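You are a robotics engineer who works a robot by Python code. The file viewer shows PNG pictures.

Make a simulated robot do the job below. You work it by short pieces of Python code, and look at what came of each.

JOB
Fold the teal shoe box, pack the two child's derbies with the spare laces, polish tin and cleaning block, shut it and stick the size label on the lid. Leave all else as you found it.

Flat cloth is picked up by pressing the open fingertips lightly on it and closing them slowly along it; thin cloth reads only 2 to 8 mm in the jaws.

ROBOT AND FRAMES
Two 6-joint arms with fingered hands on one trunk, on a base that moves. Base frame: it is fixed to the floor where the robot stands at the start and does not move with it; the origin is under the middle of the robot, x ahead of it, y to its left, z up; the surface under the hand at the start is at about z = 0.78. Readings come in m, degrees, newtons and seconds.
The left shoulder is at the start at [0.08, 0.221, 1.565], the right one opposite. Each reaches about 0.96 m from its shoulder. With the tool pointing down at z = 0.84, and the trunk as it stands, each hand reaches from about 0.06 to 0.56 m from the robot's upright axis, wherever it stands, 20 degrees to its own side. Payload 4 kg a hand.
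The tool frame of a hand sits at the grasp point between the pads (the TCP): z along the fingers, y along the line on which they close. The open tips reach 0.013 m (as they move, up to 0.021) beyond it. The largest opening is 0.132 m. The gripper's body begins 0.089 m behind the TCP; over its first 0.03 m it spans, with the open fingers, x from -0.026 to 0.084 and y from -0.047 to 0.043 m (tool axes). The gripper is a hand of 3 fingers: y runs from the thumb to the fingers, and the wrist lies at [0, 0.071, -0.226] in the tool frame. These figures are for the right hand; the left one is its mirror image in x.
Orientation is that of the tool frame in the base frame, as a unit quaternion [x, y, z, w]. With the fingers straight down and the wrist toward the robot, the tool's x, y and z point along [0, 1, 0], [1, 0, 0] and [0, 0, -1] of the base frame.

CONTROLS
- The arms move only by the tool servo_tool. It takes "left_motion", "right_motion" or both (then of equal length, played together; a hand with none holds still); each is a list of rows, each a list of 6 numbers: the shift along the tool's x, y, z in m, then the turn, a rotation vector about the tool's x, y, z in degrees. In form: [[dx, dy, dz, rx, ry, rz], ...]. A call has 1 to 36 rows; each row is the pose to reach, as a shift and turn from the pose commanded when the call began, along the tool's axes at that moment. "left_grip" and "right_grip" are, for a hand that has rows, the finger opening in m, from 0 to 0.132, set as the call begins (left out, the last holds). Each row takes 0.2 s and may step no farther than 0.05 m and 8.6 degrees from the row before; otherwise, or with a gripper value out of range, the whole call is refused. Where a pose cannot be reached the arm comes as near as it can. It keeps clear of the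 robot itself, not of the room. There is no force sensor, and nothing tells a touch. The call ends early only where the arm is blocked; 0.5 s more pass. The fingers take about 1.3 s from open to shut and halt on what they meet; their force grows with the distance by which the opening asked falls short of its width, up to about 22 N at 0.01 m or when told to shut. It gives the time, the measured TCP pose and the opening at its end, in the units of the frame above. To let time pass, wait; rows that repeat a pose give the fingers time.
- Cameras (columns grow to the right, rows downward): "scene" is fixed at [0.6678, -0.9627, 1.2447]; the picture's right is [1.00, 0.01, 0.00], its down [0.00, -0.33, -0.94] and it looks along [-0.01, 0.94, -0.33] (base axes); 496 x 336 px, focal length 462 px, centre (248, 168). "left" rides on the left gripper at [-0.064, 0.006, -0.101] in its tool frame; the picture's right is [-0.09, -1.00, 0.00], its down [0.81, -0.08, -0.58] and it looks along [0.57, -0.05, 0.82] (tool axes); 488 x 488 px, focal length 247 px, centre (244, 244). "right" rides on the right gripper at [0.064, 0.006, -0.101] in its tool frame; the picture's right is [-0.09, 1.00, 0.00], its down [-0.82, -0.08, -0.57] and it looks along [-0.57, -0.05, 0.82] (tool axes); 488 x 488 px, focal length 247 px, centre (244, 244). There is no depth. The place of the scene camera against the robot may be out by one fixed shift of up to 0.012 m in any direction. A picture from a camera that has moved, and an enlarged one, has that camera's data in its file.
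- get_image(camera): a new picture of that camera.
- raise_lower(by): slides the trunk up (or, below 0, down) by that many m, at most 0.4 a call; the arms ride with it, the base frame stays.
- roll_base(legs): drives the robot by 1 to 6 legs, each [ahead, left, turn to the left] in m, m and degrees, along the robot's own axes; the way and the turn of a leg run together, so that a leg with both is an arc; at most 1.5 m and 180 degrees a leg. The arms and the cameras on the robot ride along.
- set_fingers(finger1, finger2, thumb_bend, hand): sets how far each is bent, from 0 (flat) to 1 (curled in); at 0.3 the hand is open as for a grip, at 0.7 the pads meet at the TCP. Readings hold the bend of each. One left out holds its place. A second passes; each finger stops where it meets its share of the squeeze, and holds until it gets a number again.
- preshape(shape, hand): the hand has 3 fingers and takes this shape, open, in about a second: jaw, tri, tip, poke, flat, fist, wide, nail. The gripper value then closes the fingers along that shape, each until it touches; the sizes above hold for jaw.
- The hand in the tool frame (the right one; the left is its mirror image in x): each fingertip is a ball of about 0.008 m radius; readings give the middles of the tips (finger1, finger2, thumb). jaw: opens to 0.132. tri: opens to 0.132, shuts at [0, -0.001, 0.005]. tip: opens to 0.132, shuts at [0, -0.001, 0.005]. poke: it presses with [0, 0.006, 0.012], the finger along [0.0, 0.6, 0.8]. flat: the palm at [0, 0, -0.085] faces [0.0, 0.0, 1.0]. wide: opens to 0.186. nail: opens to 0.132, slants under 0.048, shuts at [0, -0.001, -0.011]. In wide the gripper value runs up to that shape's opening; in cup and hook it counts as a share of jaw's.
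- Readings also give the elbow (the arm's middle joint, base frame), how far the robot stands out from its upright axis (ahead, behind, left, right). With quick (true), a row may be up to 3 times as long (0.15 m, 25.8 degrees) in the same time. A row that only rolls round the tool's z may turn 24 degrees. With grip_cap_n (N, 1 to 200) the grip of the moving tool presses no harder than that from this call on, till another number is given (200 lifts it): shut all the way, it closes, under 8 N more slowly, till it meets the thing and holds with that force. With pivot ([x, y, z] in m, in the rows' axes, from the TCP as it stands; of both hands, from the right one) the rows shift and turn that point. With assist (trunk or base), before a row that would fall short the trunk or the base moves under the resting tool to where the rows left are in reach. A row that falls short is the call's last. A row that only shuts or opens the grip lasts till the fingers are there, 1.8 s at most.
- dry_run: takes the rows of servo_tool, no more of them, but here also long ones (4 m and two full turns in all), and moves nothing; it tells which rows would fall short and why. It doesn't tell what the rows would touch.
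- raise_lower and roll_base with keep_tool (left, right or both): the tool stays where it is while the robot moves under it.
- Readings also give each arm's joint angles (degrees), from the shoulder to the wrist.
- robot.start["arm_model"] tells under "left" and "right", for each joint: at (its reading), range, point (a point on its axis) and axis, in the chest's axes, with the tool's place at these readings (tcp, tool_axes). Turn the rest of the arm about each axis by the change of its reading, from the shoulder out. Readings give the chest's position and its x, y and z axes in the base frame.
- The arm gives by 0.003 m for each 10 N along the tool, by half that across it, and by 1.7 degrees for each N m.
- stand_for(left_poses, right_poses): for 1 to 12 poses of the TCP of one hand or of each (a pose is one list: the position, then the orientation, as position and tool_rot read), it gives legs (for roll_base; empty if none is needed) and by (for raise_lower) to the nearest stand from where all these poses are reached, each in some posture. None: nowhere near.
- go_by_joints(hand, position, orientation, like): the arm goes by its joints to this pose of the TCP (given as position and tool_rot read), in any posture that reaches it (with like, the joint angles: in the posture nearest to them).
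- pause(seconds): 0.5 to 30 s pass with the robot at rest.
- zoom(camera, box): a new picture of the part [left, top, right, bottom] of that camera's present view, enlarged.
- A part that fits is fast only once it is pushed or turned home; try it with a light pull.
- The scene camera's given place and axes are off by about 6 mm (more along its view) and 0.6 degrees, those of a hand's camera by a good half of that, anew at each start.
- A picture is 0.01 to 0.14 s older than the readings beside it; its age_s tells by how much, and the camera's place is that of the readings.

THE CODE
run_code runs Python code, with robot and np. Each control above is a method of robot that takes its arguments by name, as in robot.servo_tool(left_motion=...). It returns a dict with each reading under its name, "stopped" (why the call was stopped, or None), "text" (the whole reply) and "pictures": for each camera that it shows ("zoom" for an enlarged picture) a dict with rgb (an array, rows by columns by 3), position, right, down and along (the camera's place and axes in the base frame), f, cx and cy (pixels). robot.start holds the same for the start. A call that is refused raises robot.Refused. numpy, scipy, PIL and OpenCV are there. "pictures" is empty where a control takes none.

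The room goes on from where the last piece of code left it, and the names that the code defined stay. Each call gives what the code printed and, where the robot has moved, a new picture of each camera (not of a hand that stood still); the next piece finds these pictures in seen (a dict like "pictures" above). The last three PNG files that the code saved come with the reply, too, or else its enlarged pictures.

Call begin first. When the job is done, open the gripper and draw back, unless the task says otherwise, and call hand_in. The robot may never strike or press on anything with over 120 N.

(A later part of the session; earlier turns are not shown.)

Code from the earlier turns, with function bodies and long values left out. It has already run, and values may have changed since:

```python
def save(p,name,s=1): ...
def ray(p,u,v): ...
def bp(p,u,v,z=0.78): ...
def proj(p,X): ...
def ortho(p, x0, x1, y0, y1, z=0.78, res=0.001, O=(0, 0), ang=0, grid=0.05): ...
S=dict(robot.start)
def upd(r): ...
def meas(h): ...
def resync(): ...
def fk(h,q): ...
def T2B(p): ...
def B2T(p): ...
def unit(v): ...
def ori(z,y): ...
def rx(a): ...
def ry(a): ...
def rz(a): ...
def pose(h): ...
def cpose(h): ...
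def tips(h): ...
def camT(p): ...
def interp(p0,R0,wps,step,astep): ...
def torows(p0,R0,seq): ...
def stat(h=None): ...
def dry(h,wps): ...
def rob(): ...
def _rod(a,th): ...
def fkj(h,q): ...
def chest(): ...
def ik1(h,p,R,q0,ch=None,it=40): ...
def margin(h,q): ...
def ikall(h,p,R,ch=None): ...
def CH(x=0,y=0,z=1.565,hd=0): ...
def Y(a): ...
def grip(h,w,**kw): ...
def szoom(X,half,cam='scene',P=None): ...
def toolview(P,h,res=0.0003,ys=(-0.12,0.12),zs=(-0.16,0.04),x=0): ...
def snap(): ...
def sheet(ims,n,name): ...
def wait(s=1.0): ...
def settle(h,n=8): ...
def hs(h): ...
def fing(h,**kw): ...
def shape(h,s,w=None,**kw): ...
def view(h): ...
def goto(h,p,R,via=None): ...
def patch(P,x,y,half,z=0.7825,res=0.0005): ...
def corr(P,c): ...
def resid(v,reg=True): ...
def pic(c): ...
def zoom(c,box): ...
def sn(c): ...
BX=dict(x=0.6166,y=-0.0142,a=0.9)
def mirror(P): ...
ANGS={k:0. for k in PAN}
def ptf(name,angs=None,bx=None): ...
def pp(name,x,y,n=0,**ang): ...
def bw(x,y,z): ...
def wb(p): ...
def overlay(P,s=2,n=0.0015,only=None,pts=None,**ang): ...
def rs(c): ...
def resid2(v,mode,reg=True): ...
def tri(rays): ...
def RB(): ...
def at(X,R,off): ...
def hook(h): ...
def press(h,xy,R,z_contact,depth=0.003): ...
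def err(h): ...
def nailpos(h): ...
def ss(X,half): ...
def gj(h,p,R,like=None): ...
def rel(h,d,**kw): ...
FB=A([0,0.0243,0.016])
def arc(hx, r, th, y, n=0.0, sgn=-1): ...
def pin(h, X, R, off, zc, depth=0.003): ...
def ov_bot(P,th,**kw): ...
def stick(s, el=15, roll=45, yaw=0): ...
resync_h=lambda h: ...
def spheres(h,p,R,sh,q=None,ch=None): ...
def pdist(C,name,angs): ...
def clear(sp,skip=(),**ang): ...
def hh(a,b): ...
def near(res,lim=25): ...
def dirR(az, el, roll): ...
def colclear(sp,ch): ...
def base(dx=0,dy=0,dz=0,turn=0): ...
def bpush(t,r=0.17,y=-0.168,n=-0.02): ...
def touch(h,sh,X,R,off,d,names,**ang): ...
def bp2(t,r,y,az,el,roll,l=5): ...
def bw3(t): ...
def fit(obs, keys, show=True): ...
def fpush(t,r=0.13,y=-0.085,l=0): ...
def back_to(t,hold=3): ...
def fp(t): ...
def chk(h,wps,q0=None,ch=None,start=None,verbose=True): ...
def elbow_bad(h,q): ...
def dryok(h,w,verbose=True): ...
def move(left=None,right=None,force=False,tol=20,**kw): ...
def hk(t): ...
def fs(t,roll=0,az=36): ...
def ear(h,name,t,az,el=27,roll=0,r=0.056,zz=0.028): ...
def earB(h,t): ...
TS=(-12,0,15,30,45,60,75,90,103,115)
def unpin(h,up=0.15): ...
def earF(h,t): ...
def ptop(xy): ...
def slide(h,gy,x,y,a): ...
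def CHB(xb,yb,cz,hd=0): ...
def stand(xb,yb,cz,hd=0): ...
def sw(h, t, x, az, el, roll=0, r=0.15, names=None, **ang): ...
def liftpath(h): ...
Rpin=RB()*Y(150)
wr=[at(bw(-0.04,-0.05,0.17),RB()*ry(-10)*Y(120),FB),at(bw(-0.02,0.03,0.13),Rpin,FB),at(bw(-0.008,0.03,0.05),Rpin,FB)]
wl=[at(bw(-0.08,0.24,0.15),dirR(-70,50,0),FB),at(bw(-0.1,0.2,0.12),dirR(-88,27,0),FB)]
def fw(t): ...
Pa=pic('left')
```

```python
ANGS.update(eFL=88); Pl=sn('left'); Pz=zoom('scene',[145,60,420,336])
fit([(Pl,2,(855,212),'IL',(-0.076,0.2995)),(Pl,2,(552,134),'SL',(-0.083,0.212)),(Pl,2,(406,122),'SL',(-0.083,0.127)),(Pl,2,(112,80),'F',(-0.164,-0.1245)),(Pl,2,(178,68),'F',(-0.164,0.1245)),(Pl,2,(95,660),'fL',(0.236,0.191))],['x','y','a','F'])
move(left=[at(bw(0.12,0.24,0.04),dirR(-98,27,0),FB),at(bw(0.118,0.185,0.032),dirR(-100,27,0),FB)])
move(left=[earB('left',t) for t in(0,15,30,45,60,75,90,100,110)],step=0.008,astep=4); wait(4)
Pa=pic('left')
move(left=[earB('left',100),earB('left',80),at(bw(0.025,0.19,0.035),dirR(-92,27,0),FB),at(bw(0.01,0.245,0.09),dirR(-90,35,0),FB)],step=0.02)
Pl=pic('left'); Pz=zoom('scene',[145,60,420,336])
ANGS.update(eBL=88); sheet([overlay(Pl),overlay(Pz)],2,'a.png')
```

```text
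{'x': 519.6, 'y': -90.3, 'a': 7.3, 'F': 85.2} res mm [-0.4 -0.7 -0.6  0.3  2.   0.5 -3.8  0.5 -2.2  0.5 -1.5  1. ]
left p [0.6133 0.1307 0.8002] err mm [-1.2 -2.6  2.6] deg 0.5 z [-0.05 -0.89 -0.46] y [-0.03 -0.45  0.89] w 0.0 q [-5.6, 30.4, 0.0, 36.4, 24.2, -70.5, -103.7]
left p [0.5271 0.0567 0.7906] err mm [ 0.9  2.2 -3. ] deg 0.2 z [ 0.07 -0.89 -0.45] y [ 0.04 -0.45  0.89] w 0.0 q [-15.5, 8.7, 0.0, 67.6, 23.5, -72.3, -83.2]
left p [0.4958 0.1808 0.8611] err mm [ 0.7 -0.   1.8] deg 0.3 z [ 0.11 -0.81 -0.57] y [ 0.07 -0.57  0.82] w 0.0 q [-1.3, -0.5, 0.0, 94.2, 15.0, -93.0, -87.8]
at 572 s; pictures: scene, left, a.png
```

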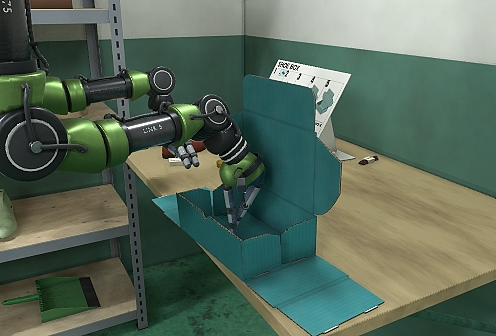

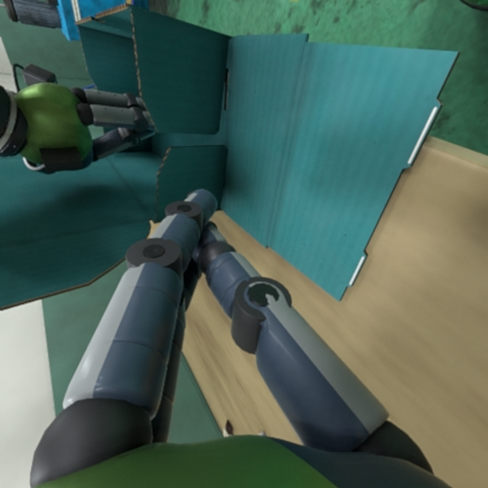

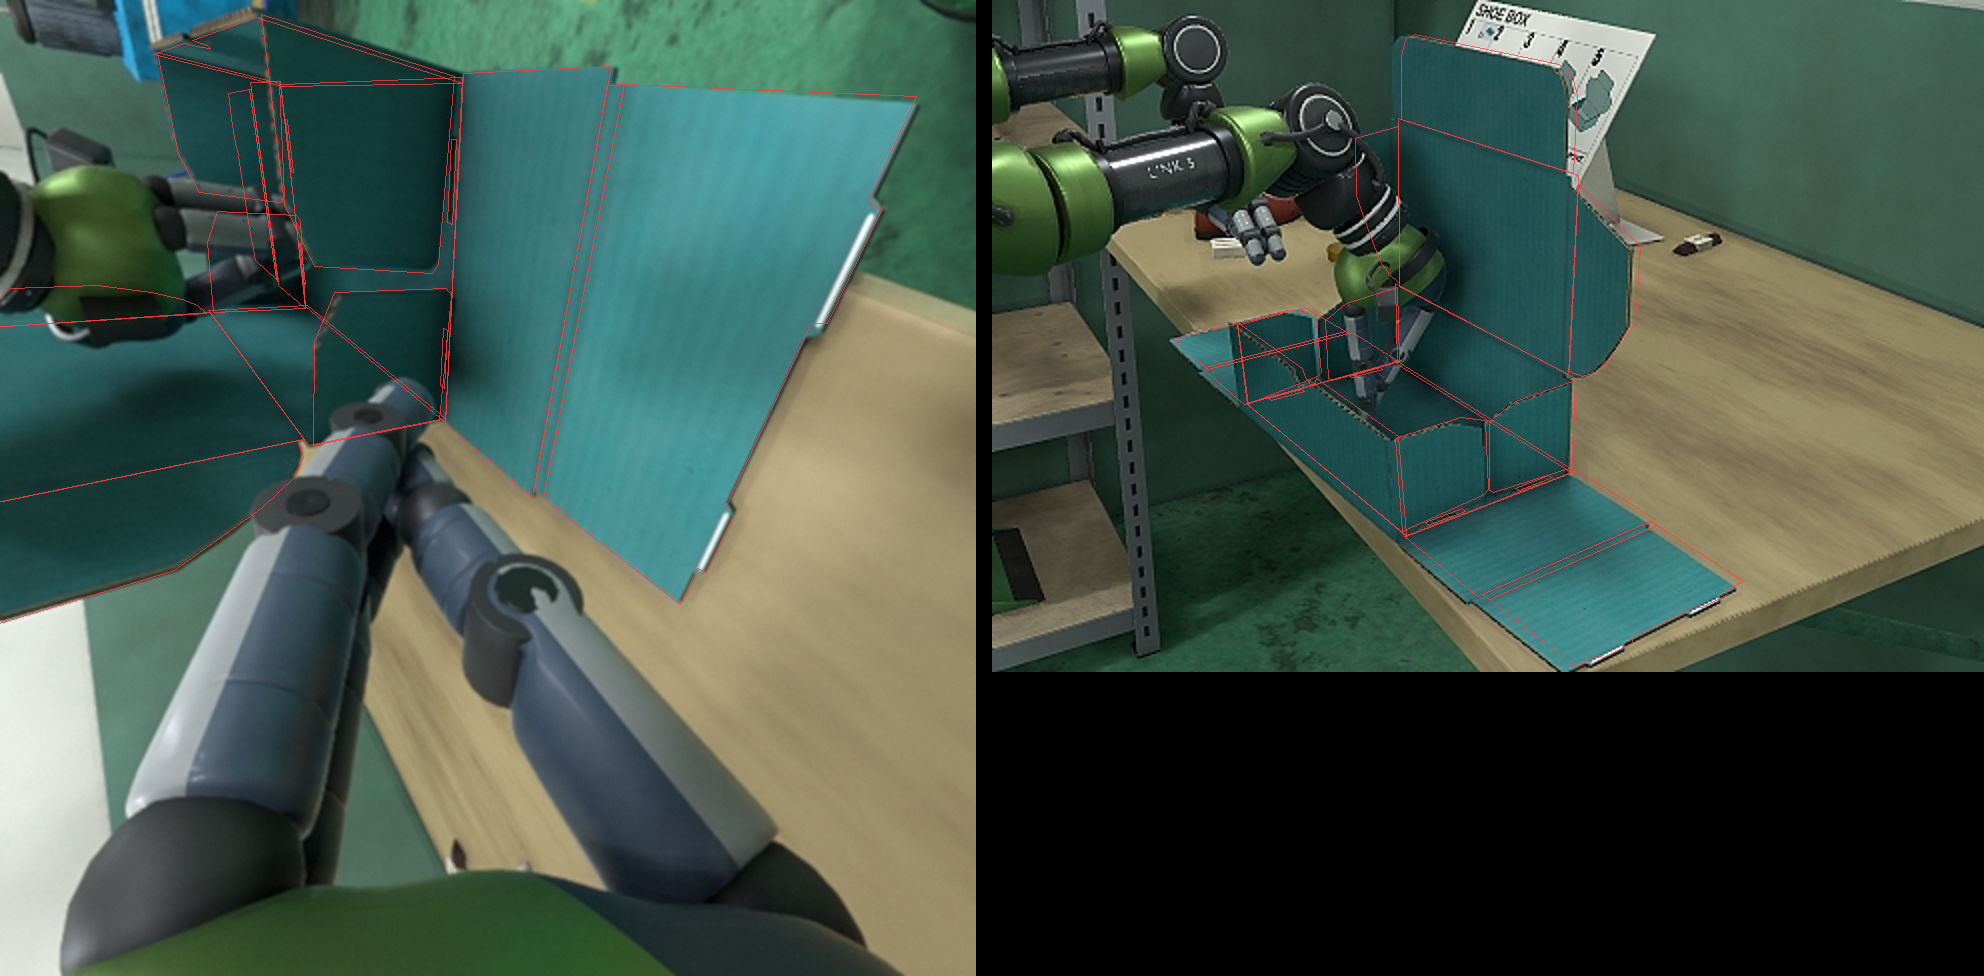

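```python
fit([(Pl,2,(916,102),'IL',(-0.076,0.2995)),(Pl,2,(682,601),'IL',(0.076,0.2995)),(Pl,2,(613,68),'SL',(-0.083,0.212)),(Pl,2,(445,421),'SL',(0.083,0.127)),(Pl,2,(262,15),'F',(-0.164,0.1245)),(Pl,2,(155,48),'F',(-0.164,-0.1245)),(Pl,2,(178,568),'fL',(0.236,0.191)),
(Pz,2,(1736-976,589),'IR',(0.076,-0.2995)),(Pz,2,(1468-976,603),'SR',(-0.083,-0.212)),(Pz,2,(1394-976,437),'F',(-0.164,-0.1245)),(Pz,2,(1572-976,176),'lid',(0.325,-0.1175)),(Pz,2,(1570-976,380),'B',(0.165,-0.1245))],['x','y','a','F','B','lid'])
```

```text
{'x': 520.8, 'y': -94.0, 'a': 7.5, 'F': 85.4, 'B': 89.1, 'lid': 1.9} res mm [-3.6 -1.5 -2.3 -1.9 -2.4 -0.2 -0.4  0.8 -3.   0.  -1.4  4.4 -0.8  2.1 -1.8 -2.6 -0.8 -1.2 -5.9  1.4 -0.9 -0.3 -1.5 -1.8]
at 572 s; pictures: none, as the robot has not moved
```

```python
o=992
fit([(Pl,2,(916,102),'IL',(-0.076,0.2995)),(Pl,2,(682,601),'IL',(0.076,0.2995)),(Pl,2,(613,68),'SL',(-0.083,0.212)),(Pl,2,(445,421),'SL',(0.083,0.127)),(Pl,2,(262,15),'F',(-0.164,0.1245)),(Pl,2,(155,48),'F',(-0.164,-0.1245)),(Pl,2,(178,568),'fL',(0.236,0.191)),
(Pz,2,(1736-o,589),'IR',(0.076,-0.2995)),(Pz,2,(1468-o,603),'SR',(-0.083,-0.212)),(Pz,2,(1394-o,437),'F',(-0.164,-0.1245)),(Pz,2,(1572-o,176),'lid',(0.325,-0.1175)),(Pz,2,(1570-o,380),'B',(0.165,-0.1245))],['x','y','a','F','B','lid'])
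def lp(h,t,l,r=0.21,y=0.09,az=65):
    s=1 if h=='left' else -1
    R_=dirR(-s*az,25,0); X=pp('lid',0.0815+r,s*y,0,B=t,lid=l); n=ptf('lid',{**ANGS,'B':t,'lid':l})[0][:,2]
    return touch(h,'flat',X,R_,FB,-n,['lid','fL','fR'],B=t,lid=l,fL=0,fR=0)
spR=spheres('right',*pose('right'),'flat',S['right_joint angles'])
w=[at(bw(0.02,0.2,0.17),dirR(-65,25,0),FB),at(bw(0.03,0.11,0.18),dirR(-65,25,0),FB),lp('left',90,0,0.19,0.105),lp('left',76,-9,0.19,0.105)]
chk('left',w); print([hh(spheres('left',*x,'flat'),spR) for x in w])
```

```text
{'x': 516.2, 'y': -90.9, 'a': 6.4, 'F': 87.6, 'B': 92.6, 'lid': -1.6} res mm [ 1.2  0.4 -0.9  0.5  1.4 -0.7  0.8  0.  -1.6  1.2 -1.9 -0.4 -1.9 -0.7  0.7 -0.4  0.1 -1.1 -0.5  0.1  0.8  0.9  0.8  0.2]
left ok margin 22 [-19.   9.   0.  94.  18. -85. -46.]
[(104, 'tip', 'wrist'), (29, 'tip', 'cuff'), (40, 'tip', 'cuff'), (67, 'cam', 'wrist')]
at 572 s; pictures: none, as the robot has not moved
```

```python
move(left=w[:3],quiet=True)
move(left=[lp('left',b,l,0.19,0.105) for b,l in((85,-3),(80,-6),(75,-9),(70,-12))],step=0.01); wait(2)
move(left=[lp('left',85,-3,0.19,0.105),at(bw(0.03,0.12,0.18),dirR(-65,25,0),FB),at(bw(0.0,0.25,0.14),dirR(-80,30,0),FB)],step=0.02); wait(1)
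Pl=pic('left'); Pz=zoom('scene',[145,60,420,336])
ANGS.update(B=88,lid=-6); sheet([overlay(Pz),overlay(Pl)],2,'a.png')
```

```text
left p [0.6402 0.0542 0.9441] err mm [-1.6  2.7 -0.5] deg 0.2 z [ 0.47 -0.77 -0.42] y [ 0.22 -0.36  0.91] w 0.0 q [-17.6, 11.5, 0.0, 88.8, 18.6, -83.5, -47.4]
left p [0.4815 0.1834 0.9054] err mm [ 0.6  1.  -1.6] deg 0.4 z [ 0.25 -0.83 -0.5 ] y [ 0.14 -0.48  0.87] w 0.0 q [1.7, -6.7, 0.0, 105.7, 20.1, -95.7, -80.1]
at 583 s; pictures: scene, left, a.png
```

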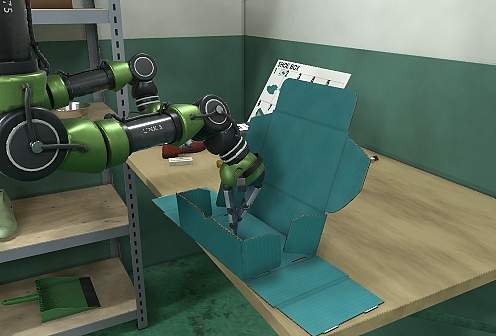

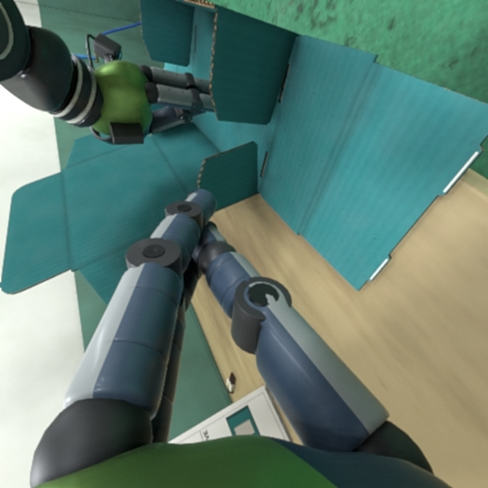

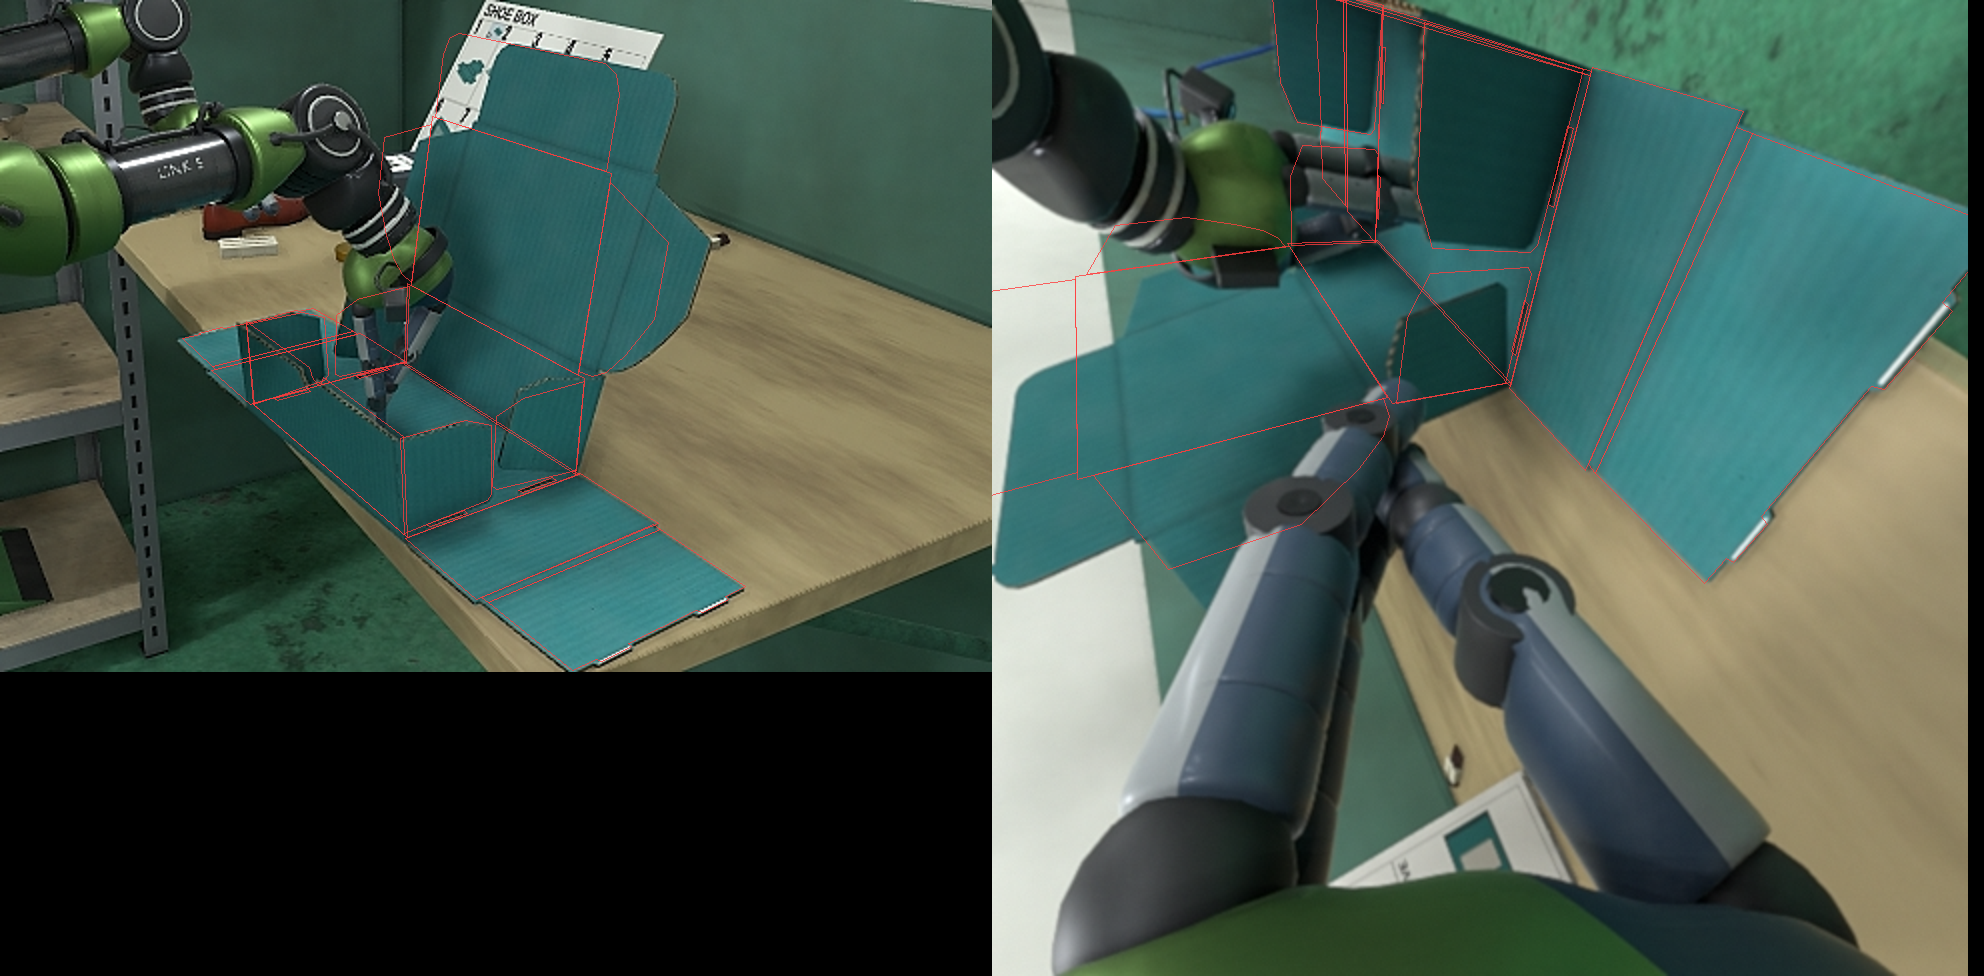

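```python
fit([(Pz,2,(603,372),'B',(0.165,-0.1245)),(Pz,2,(657,173),'lid',(0.325,-0.1175)),(Pl,2,(1137-992,539),'lid',(0.325,0.1175))],['B','lid'])
def bpL(t,l=0,r=0.10,y=0.09):
    R_=dirR(-104,28,-20); X=pp('lid',0.0815+r,y,0,B=t,lid=l); n=ptf('lid',{**ANGS,'B':t,'lid':l})[0][:,2]
    return touch('left','flat',X,R_,FB,n,['lid','fL','B'],B=t,lid=l)
w=[at(bw(0.06,0.25,0.11),dirR(-90,28,0),FB),at(bw(0.155,0.23,0.09),dirR(-98,28,-10),FB),at(bw(0.15,0.1,0.09),dirR(-104,28,-20),FB),bpL(74),bpL(83),bpL(92,1)]
chk('left',w); print([near(clear(spheres('left',*x,'flat')),12) for x in w[:4]])
```

```text
{'B': 75.4, 'lid': -4.5} res mm [-0.1  3.   1.7  2.9 -2.6  0.2]
left ok margin 20 [ -16.   23.    0.   60.   24.  -71. -107.]
[{}, {}, {}, {'finger': (-1, 'fL'), 'tip': (1, 'lid'), 'palm': (8, 'fL')}]
at 583 s; pictures: none, as the robot has not moved
```

```python
move(left=w[:3],quiet=True)
move(left=[bpL(72,-4),bpL(83,-2),bpL(92,0)],step=0.006); wait(10)
Pa=zoom('scene',[145,60,420,336])
move(left=[bpL(80,-2),at(bw(0.15,0.1,0.09),dirR(-104,28,-20),FB)],step=0.01,quiet=True); wait(2)
Pz=zoom('scene',[145,60,420,336])
sheet([overlay(Pa,B=91,lid=0),overlay(Pz,B=88,lid=-2)],2,'a.png')
```

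```text
left p [0.6147 0.0326 0.8706] err mm [ 0.6 -0.3  1.1] deg 0.2 z [-0.11 -0.88 -0.47] y [-0.39 -0.39  0.83] w 0.0 q [-16.3, 22.9, 0.0, 61.2, 24.0, -71.3, -106.4]
at 602 s; pictures: scene, left, a.png
```

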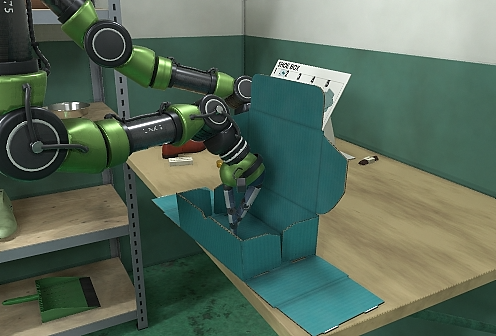

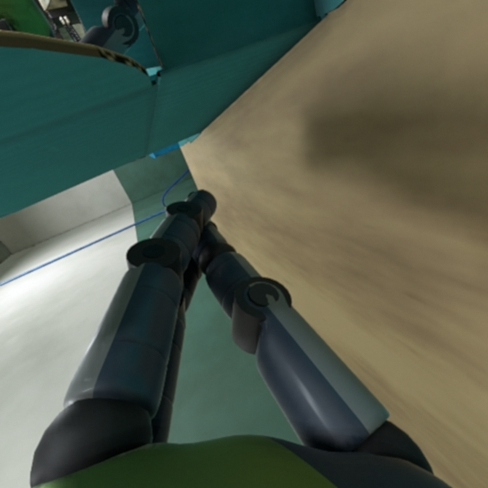

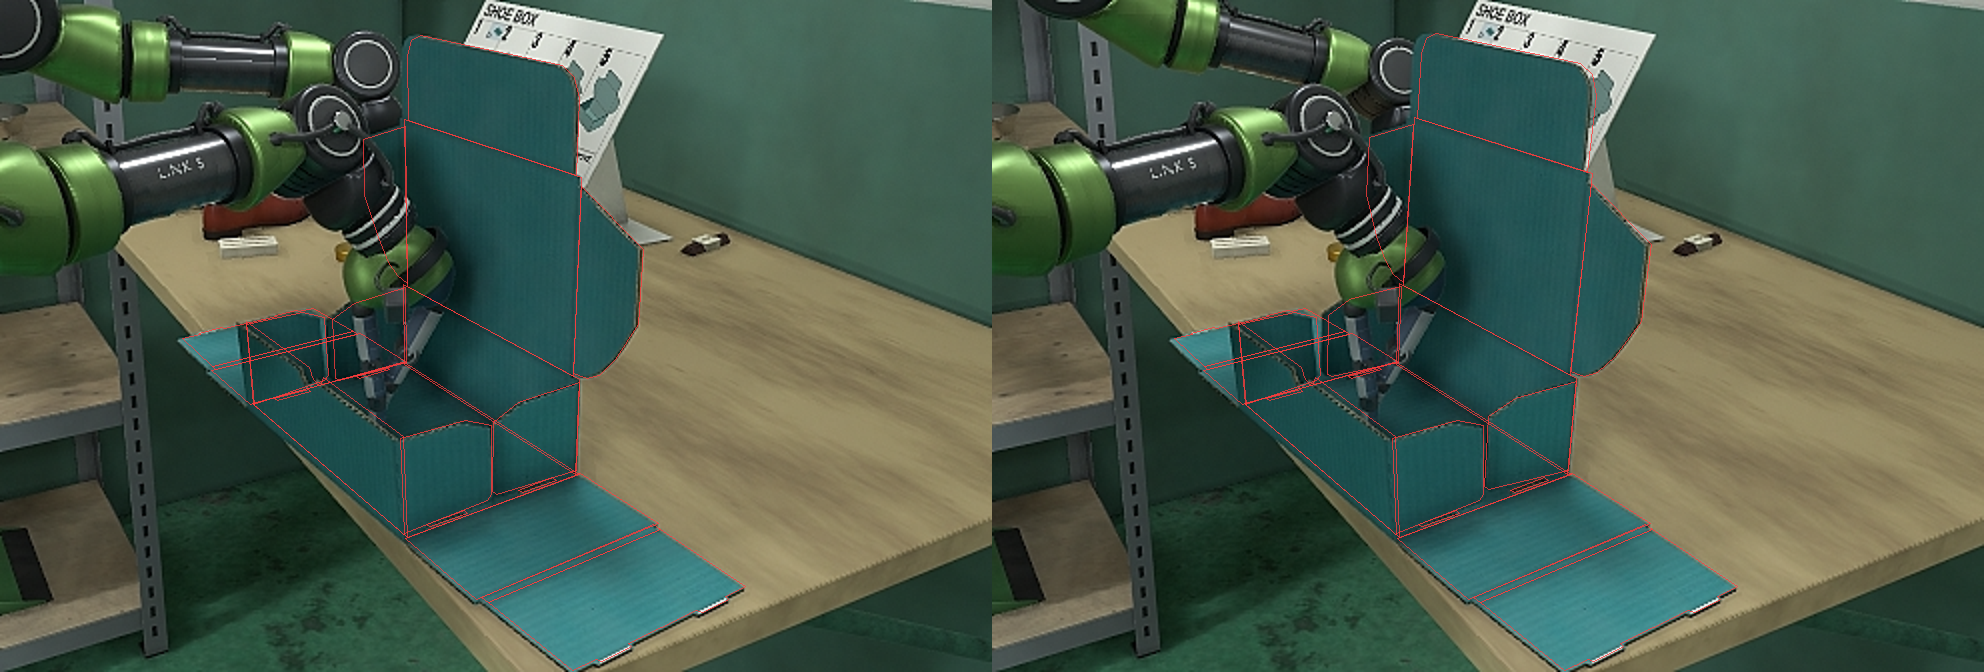

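```python
ANGS.update(B=88,lid=-2,F=87)
move(left=[at(bw(0.15,0.24,0.1),dirR(-98,28,-10),FB),at(bw(0.0,0.27,0.09),dirR(-85,28,0),FB)],quiet=True)
unpin('right',0.03)
move(right=at(bw(-0.008,-0.05,0.04),Rpin,FB),quiet=True)
pin('right',bw(-0.008,-0.05,0),Rpin,FB,0.791,0.006)
spR=spheres('right',*pose('right'),'flat',S['right_joint angles'])
def rollpath(h,phis=(0,15,30,45,60,75,90,105)):
    n_='L' if h=='left' else 'R'
    return [sw(h,90,0,88,np.interp(f,[0,60,90,110],[20,42,58,68]),**{'sp'+n_:f/2,'I'+n_:f/2}) for f in phis]
def liftpath(h):
    s=1 if h=='left' else -1
    return [at(bw(-0.12,s*0.285,-0.016),dirR(-s*36,5,0),FB),at(bw(-0.058,s*0.27,-0.016),dirR(-s*36,5,0),FB),sw(h,3,-0.058,36,5),sw(h,10,-0.055,38,5),sw(h,20,-0.04,48,8),sw(h,35,-0.015,65,12),sw(h,50,0,78,15),sw(h,65,0,85,18),sw(h,78,0,87,19),sw(h,88,0,88,20)]
LP=liftpath('left'); RP=rollpath('left')
w=[at(bw(-0.09,0.27,0.08),dirR(-55,20,0),FB),at(bw(-0.125,0.285,0.04),dirR(-36,5,0),FB)]
chk('left',w+LP+RP); print(dryok('left',w+LP+RP))
for x,t in zip(LP,(0,0,3,10,20,35,50,65,78,88)): print(t,B2T(T2B(x[0])),near(clear(spheres('left',*x,'flat'),SL=t),10))
print(hh(spheres('left',*RP[-1],'flat'),spR),near(clear(spheres('left',*RP[-1],'flat'),SL=90,spL=52,IL=53),12))
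```

```text
right pin err [ 0.6 -0.3  4.8] [0.7891 0.7899 0.802 ]
left ok margin 6 [ -40.   15.    0.   84.  -12. -109.  -52.]
True
0 [0.3494 0.1878 0.7412] {}
0 [0.4127 0.1798 0.7412] {'finger': (0, 'IL'), 'tip': (3, 'IL'), 'thumb': (9, 'IL')}
3 [0.4118 0.1873 0.7526] {'finger': (0, 'IL'), 'tip': (1, 'IL'), 'thumb': (6, 'IL')}
10 [0.4152 0.1876 0.7719] {'finger': (-1, 'IL'), 'tip': (0, 'IL'), 'thumb': (6, 'IL')}
20 [0.4316 0.1881 0.7988] {'finger': (0, 'IL'), 'tip': (1, 'IL'), 'thumb': (7, 'IL')}
35 [0.4618 0.1802 0.8373] {'finger': (4, 'IL'), 'tip': (0, 'IL'), 'thumb': (9, 'IL')}
50 [0.4834 0.1601 0.87  ] {'tip': (0, 'IL')}
65 [0.4894 0.1296 0.8951] {'tip': (0, 'IL')}
78 [0.4938 0.0978 0.9086] {'tip': (-1, 'IL')}
88 [0.497  0.0725 0.9137] {'tip': (-1, 'IL')}
(51, 'wrist', 'wrist') {'tip': (0, 'IL'), 'thumb': (9, 'IL')}
at 609 s; pictures: scene, right, left
```

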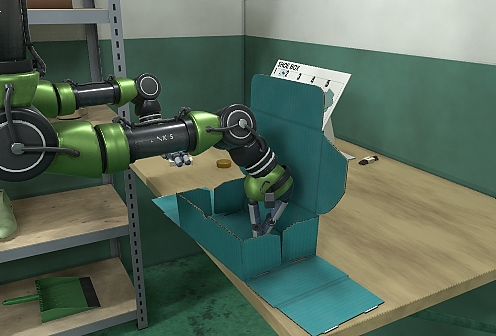

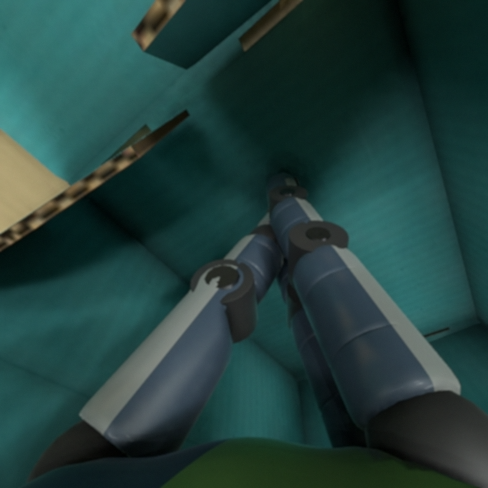

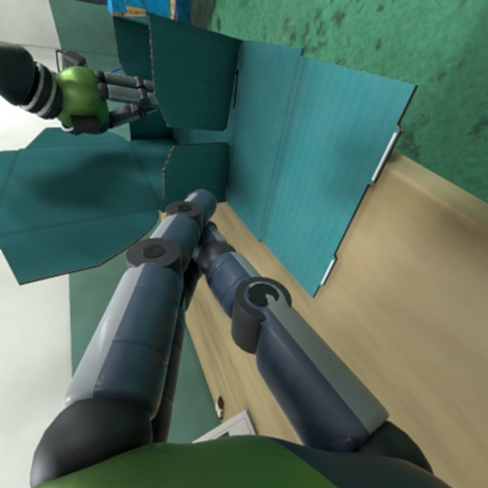

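```python
move(left=w+LP[:1],quiet=True)
move(left=LP[1:8],step=0.012,astep=5); print(err('right'))
Pz=zoom('scene',[145,60,420,336])
sheet([overlay(Pz,SL=65),overlay(pic('left'),SL=65)],2,'a.png')
```

```text
left p [0.4873 0.1281 0.8948] err mm [-2.1 -1.5 -0.3] deg 0.3 z [ 0.18 -0.93 -0.31] y [ 0.06 -0.31  0.95] w 0.0 q [-2.0, -4.7, 0.0, 95.9, 31.7, -87.8, -84.3]
[ 0.5583 -0.3197  4.8   ]
at 618 s; pictures: scene, left, a.png
```

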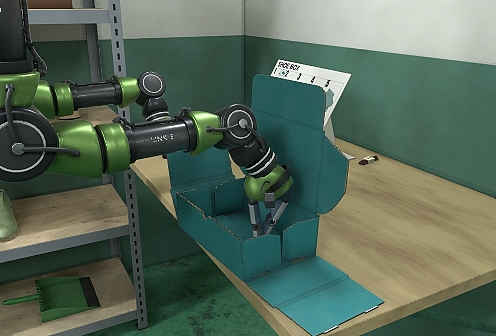

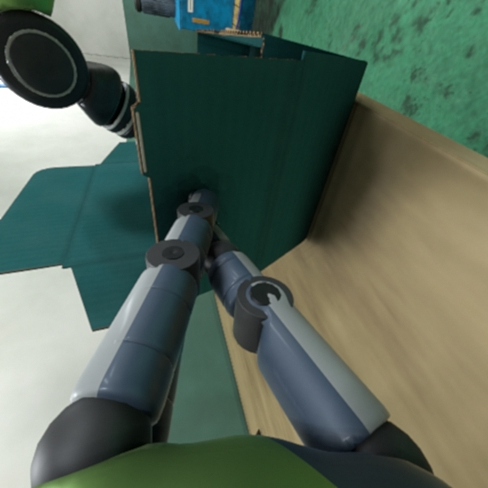

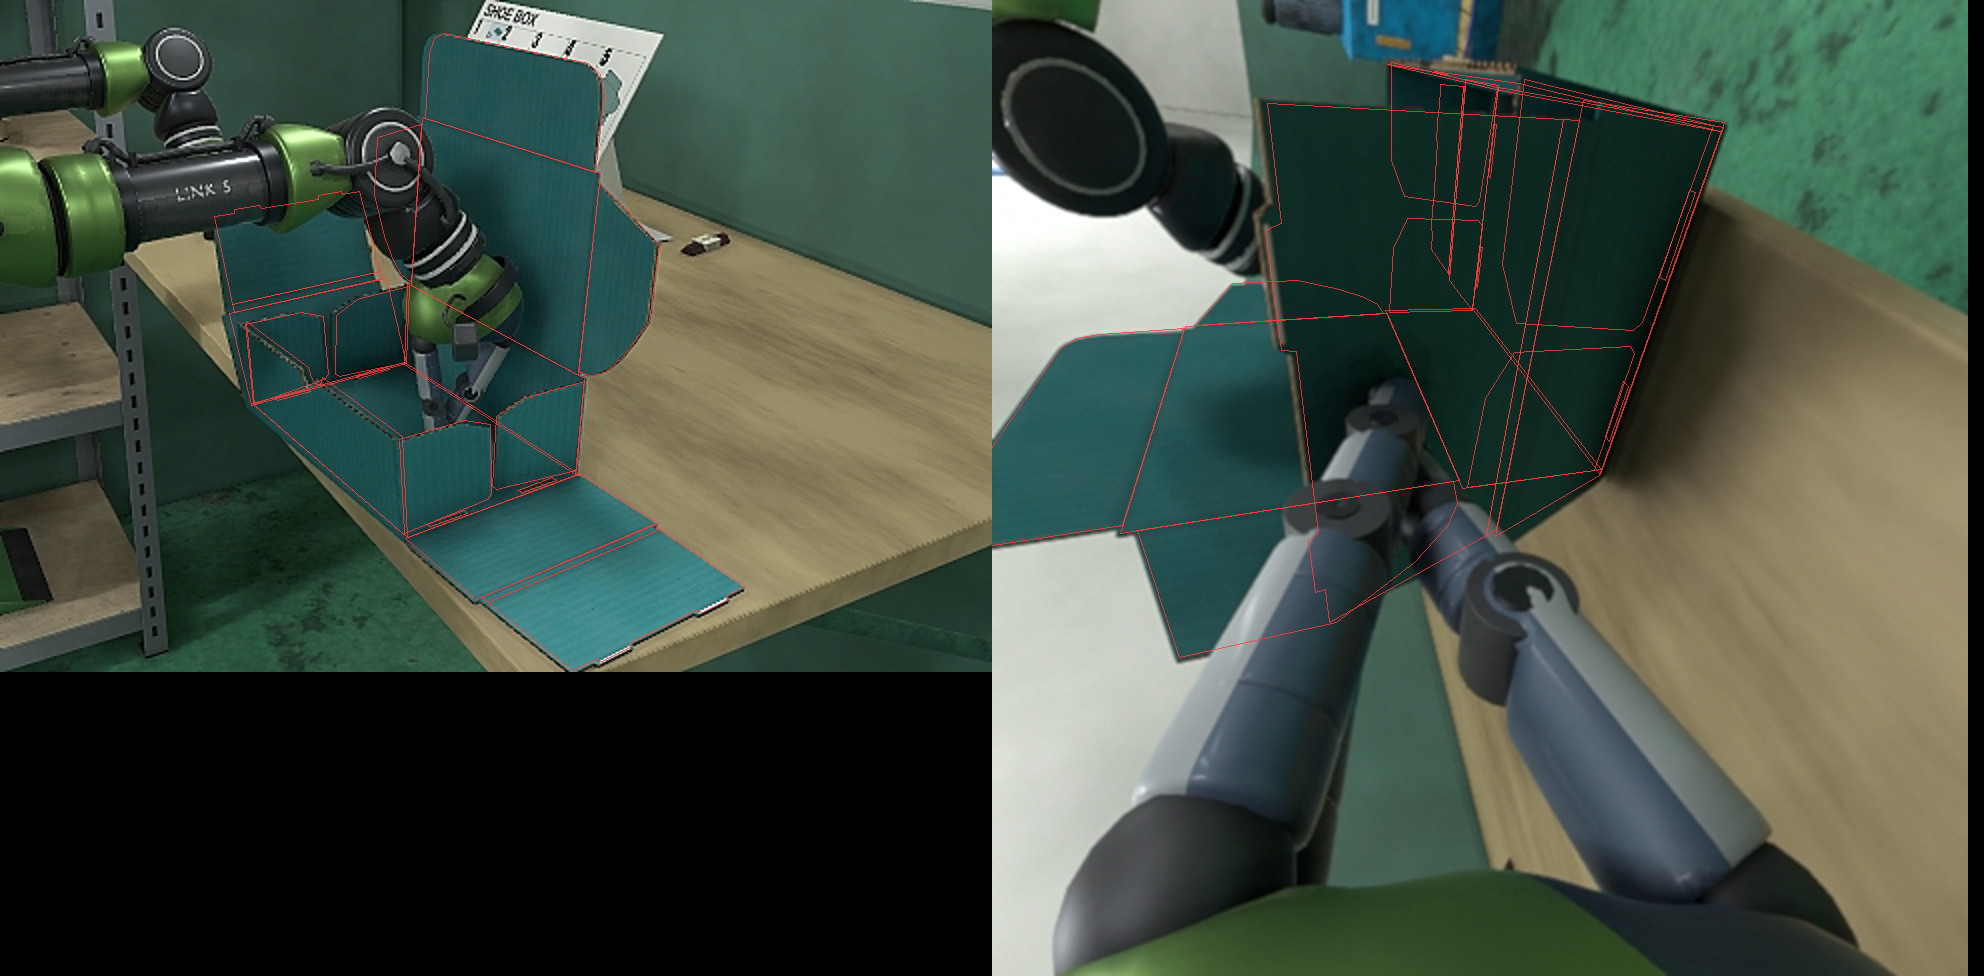

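```python
move(left=LP[8:]+RP[:5],step=0.008,astep=4); print(err('right'))
Pz=szoom(bw(0,0.08,0.08),0.16)
sheet([overlay(Pz,SL=90,spL=30,IL=30),overlay(pic('left'),SL=90,spL=30,IL=30)],2,'a.png')
```

```text
left p [0.5034 0.0149 0.9023] err mm [0.  0.7 0.3] deg 0.2 z [ 0.11 -0.74 -0.67] y [ 0.1  -0.66  0.75] w 0.0 q [-28.5, 5.1, 0.0, 97.3, 7.2, -98.2, -59.1]
[ 0.6469 -0.3662  4.8   ]
at 622 s; pictures: scene, left, a.png
```

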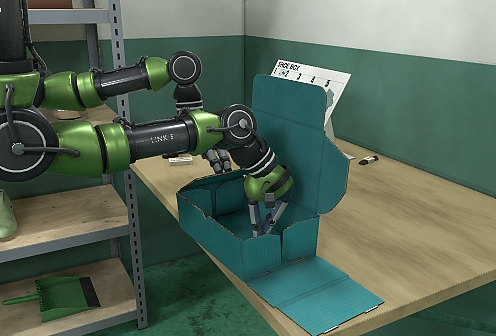

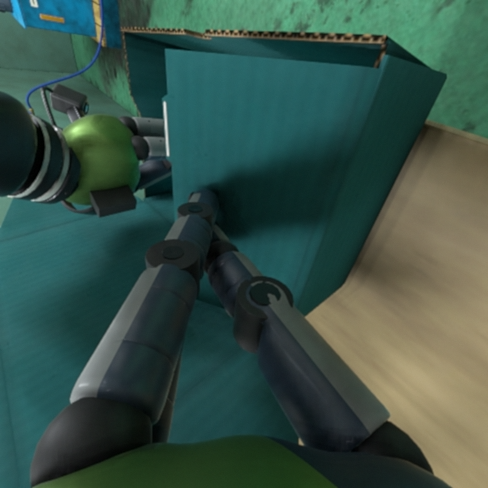

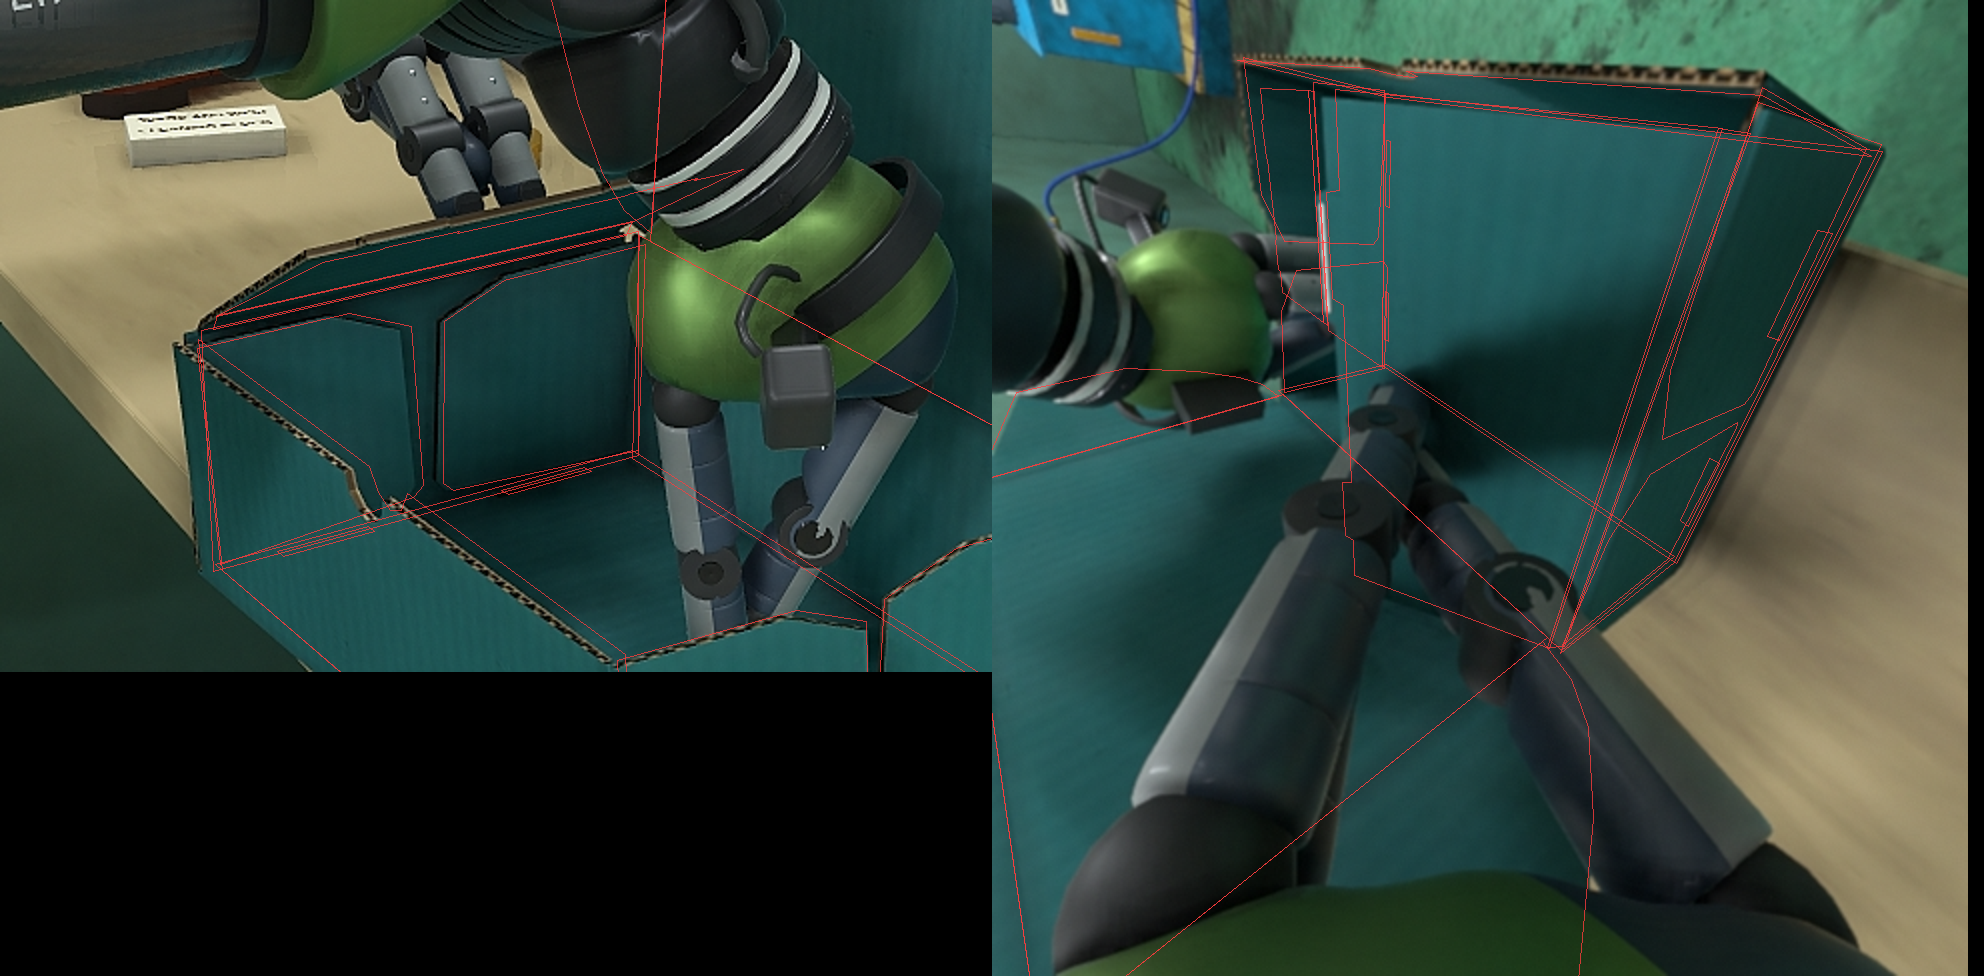

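```python
ANGS.update(F=85.5)
move(left=RP[5:],step=0.008,astep=4,track=True); wait(2)
Pz=szoom(bw(0,0.08,0.08),0.16)
sheet([overlay(Pz,SL=90,spL=52,IL=53),overlay(pic('left'),SL=90,spL=52,IL=53)],2,'a.png')
```

```text
left p [0.5062 0.0002 0.8699] err mm [ 1.2 -0.1  1. ] deg 0.3 z [ 0.06 -0.41 -0.91] y [ 0.13 -0.9   0.42] w 0.0 q [-39.8, 14.5, 0.0, 84.9, -12.2, -109.1, -52.2]
at 625 s; pictures: scene, left, a.png
```

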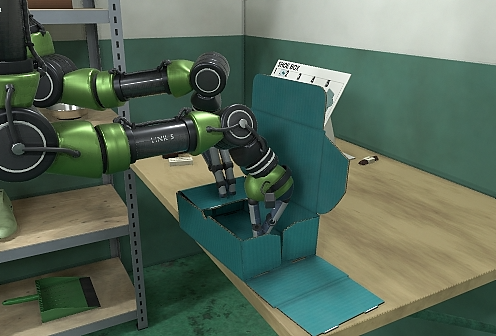

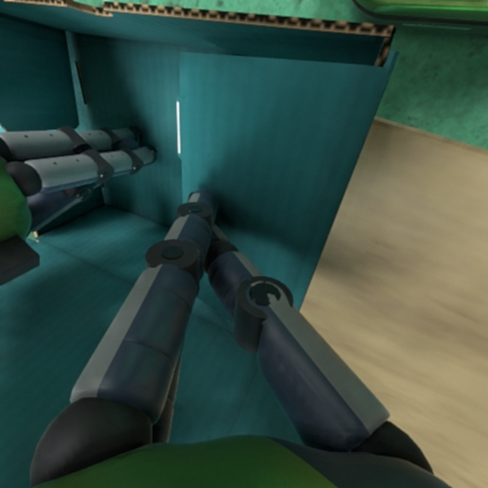

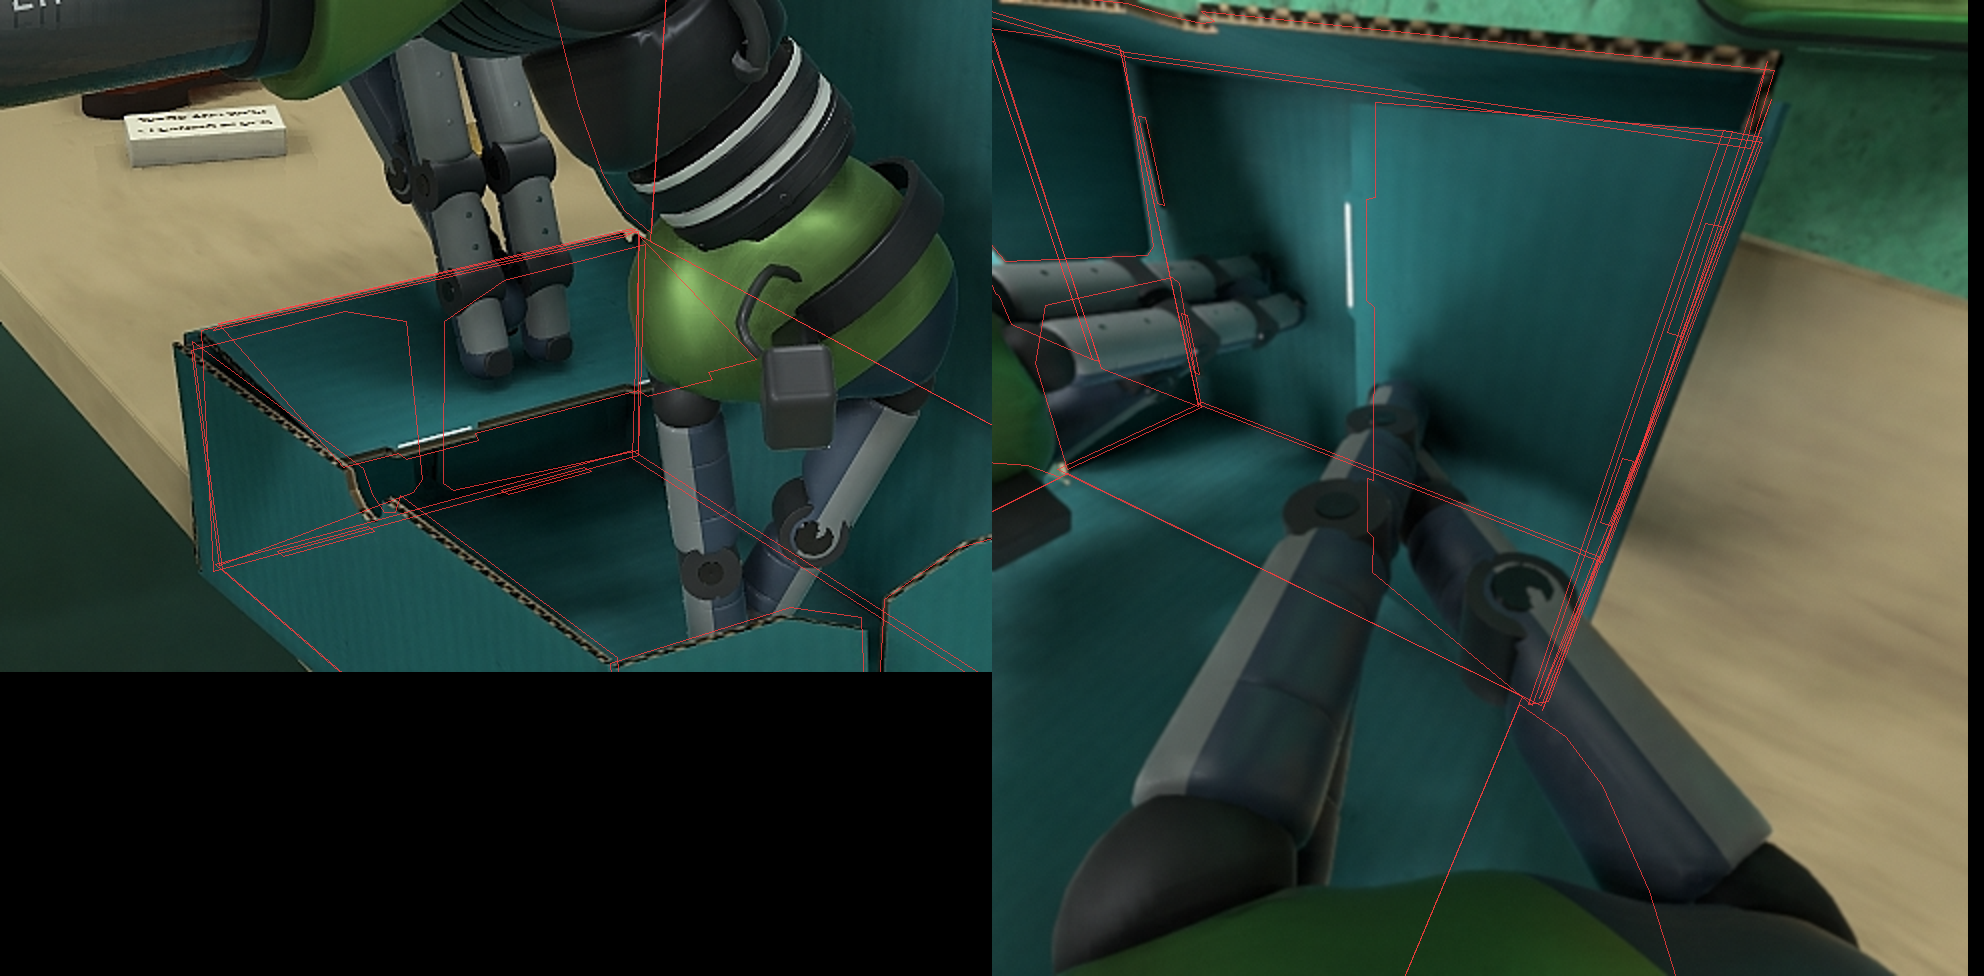

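```python
move(left=RP[-2::-1][:4]+[at(bw(0,0.16,0.19),dirR(-88,40,0),FB)],step=0.02); wait(1)
Pz=szoom(bw(0,0.08,0.08),0.2); Pl=pic('left')
sheet([overlay(Pz,SL=75,spL=30,IL=30),overlay(Pl,SL=75,spL=30,IL=30)],2,'a.png')
for cz in(1.44,1.5,1.54):
    for tilt in(10,20):
        R_=RB()*ry(-tilt)*Y(-90); ch=CHB(-0.44,0.205,cz,1)
        print(cz,tilt,[np.round(ik1('left',bw(0,0.11,z),R_,[-30,10,0,85,-35,-95,-70],ch)[0]).tolist() for z in(0.03,0.15)])
```

```text
left p [0.4937 0.0957 0.961 ] err mm [-0.6  0.1 -0.7] deg 0.2 z [ 0.11 -0.76 -0.64] y [ 0.09 -0.64  0.77] w 0.0 q [-16.9, 1.6, 0.0, 110.7, 10.0, -108.8, -68.4]
1.44 10 [[-51.0, 21.0, 0.0, 63.0, -33.0, -109.0, -41.0], [-51.0, 21.0, 0.0, 85.0, -39.0, -115.0, -54.0]]
1.44 20 [[-54.0, 17.0, 0.0, 67.0, -38.0, -107.0, -33.0], [-54.0, 16.0, 0.0, 88.0, -44.0, -115.0, -48.0]]
1.5 10 [[-51.0, 25.0, 0.0, 46.0, -31.0, -98.0, -34.0], [-51.0, 20.0, 0.0, 75.0, -36.0, -115.0, -47.0]]
1.5 20 [[-54.0, 21.0, 0.0, 51.0, -37.0, -97.0, -26.0], [-54.0, 16.0, 0.0, 79.0, -41.0, -115.0, -41.0]]
1.54 10 [[-51.0, 34.0, 0.0, 23.0, -31.0, -86.0, -26.0], [-51.0, 20.0, 0.0, 68.0, -34.0, -112.0, -43.0]]
1.54 20 [[-54.0, 27.0, 0.0, 34.0, -36.0, -88.0, -19.0], [-54.0, 16.0, 0.0, 72.0, -39.0, -109.0, -36.0]]
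at 629 s; pictures: scene, left, a.png
```

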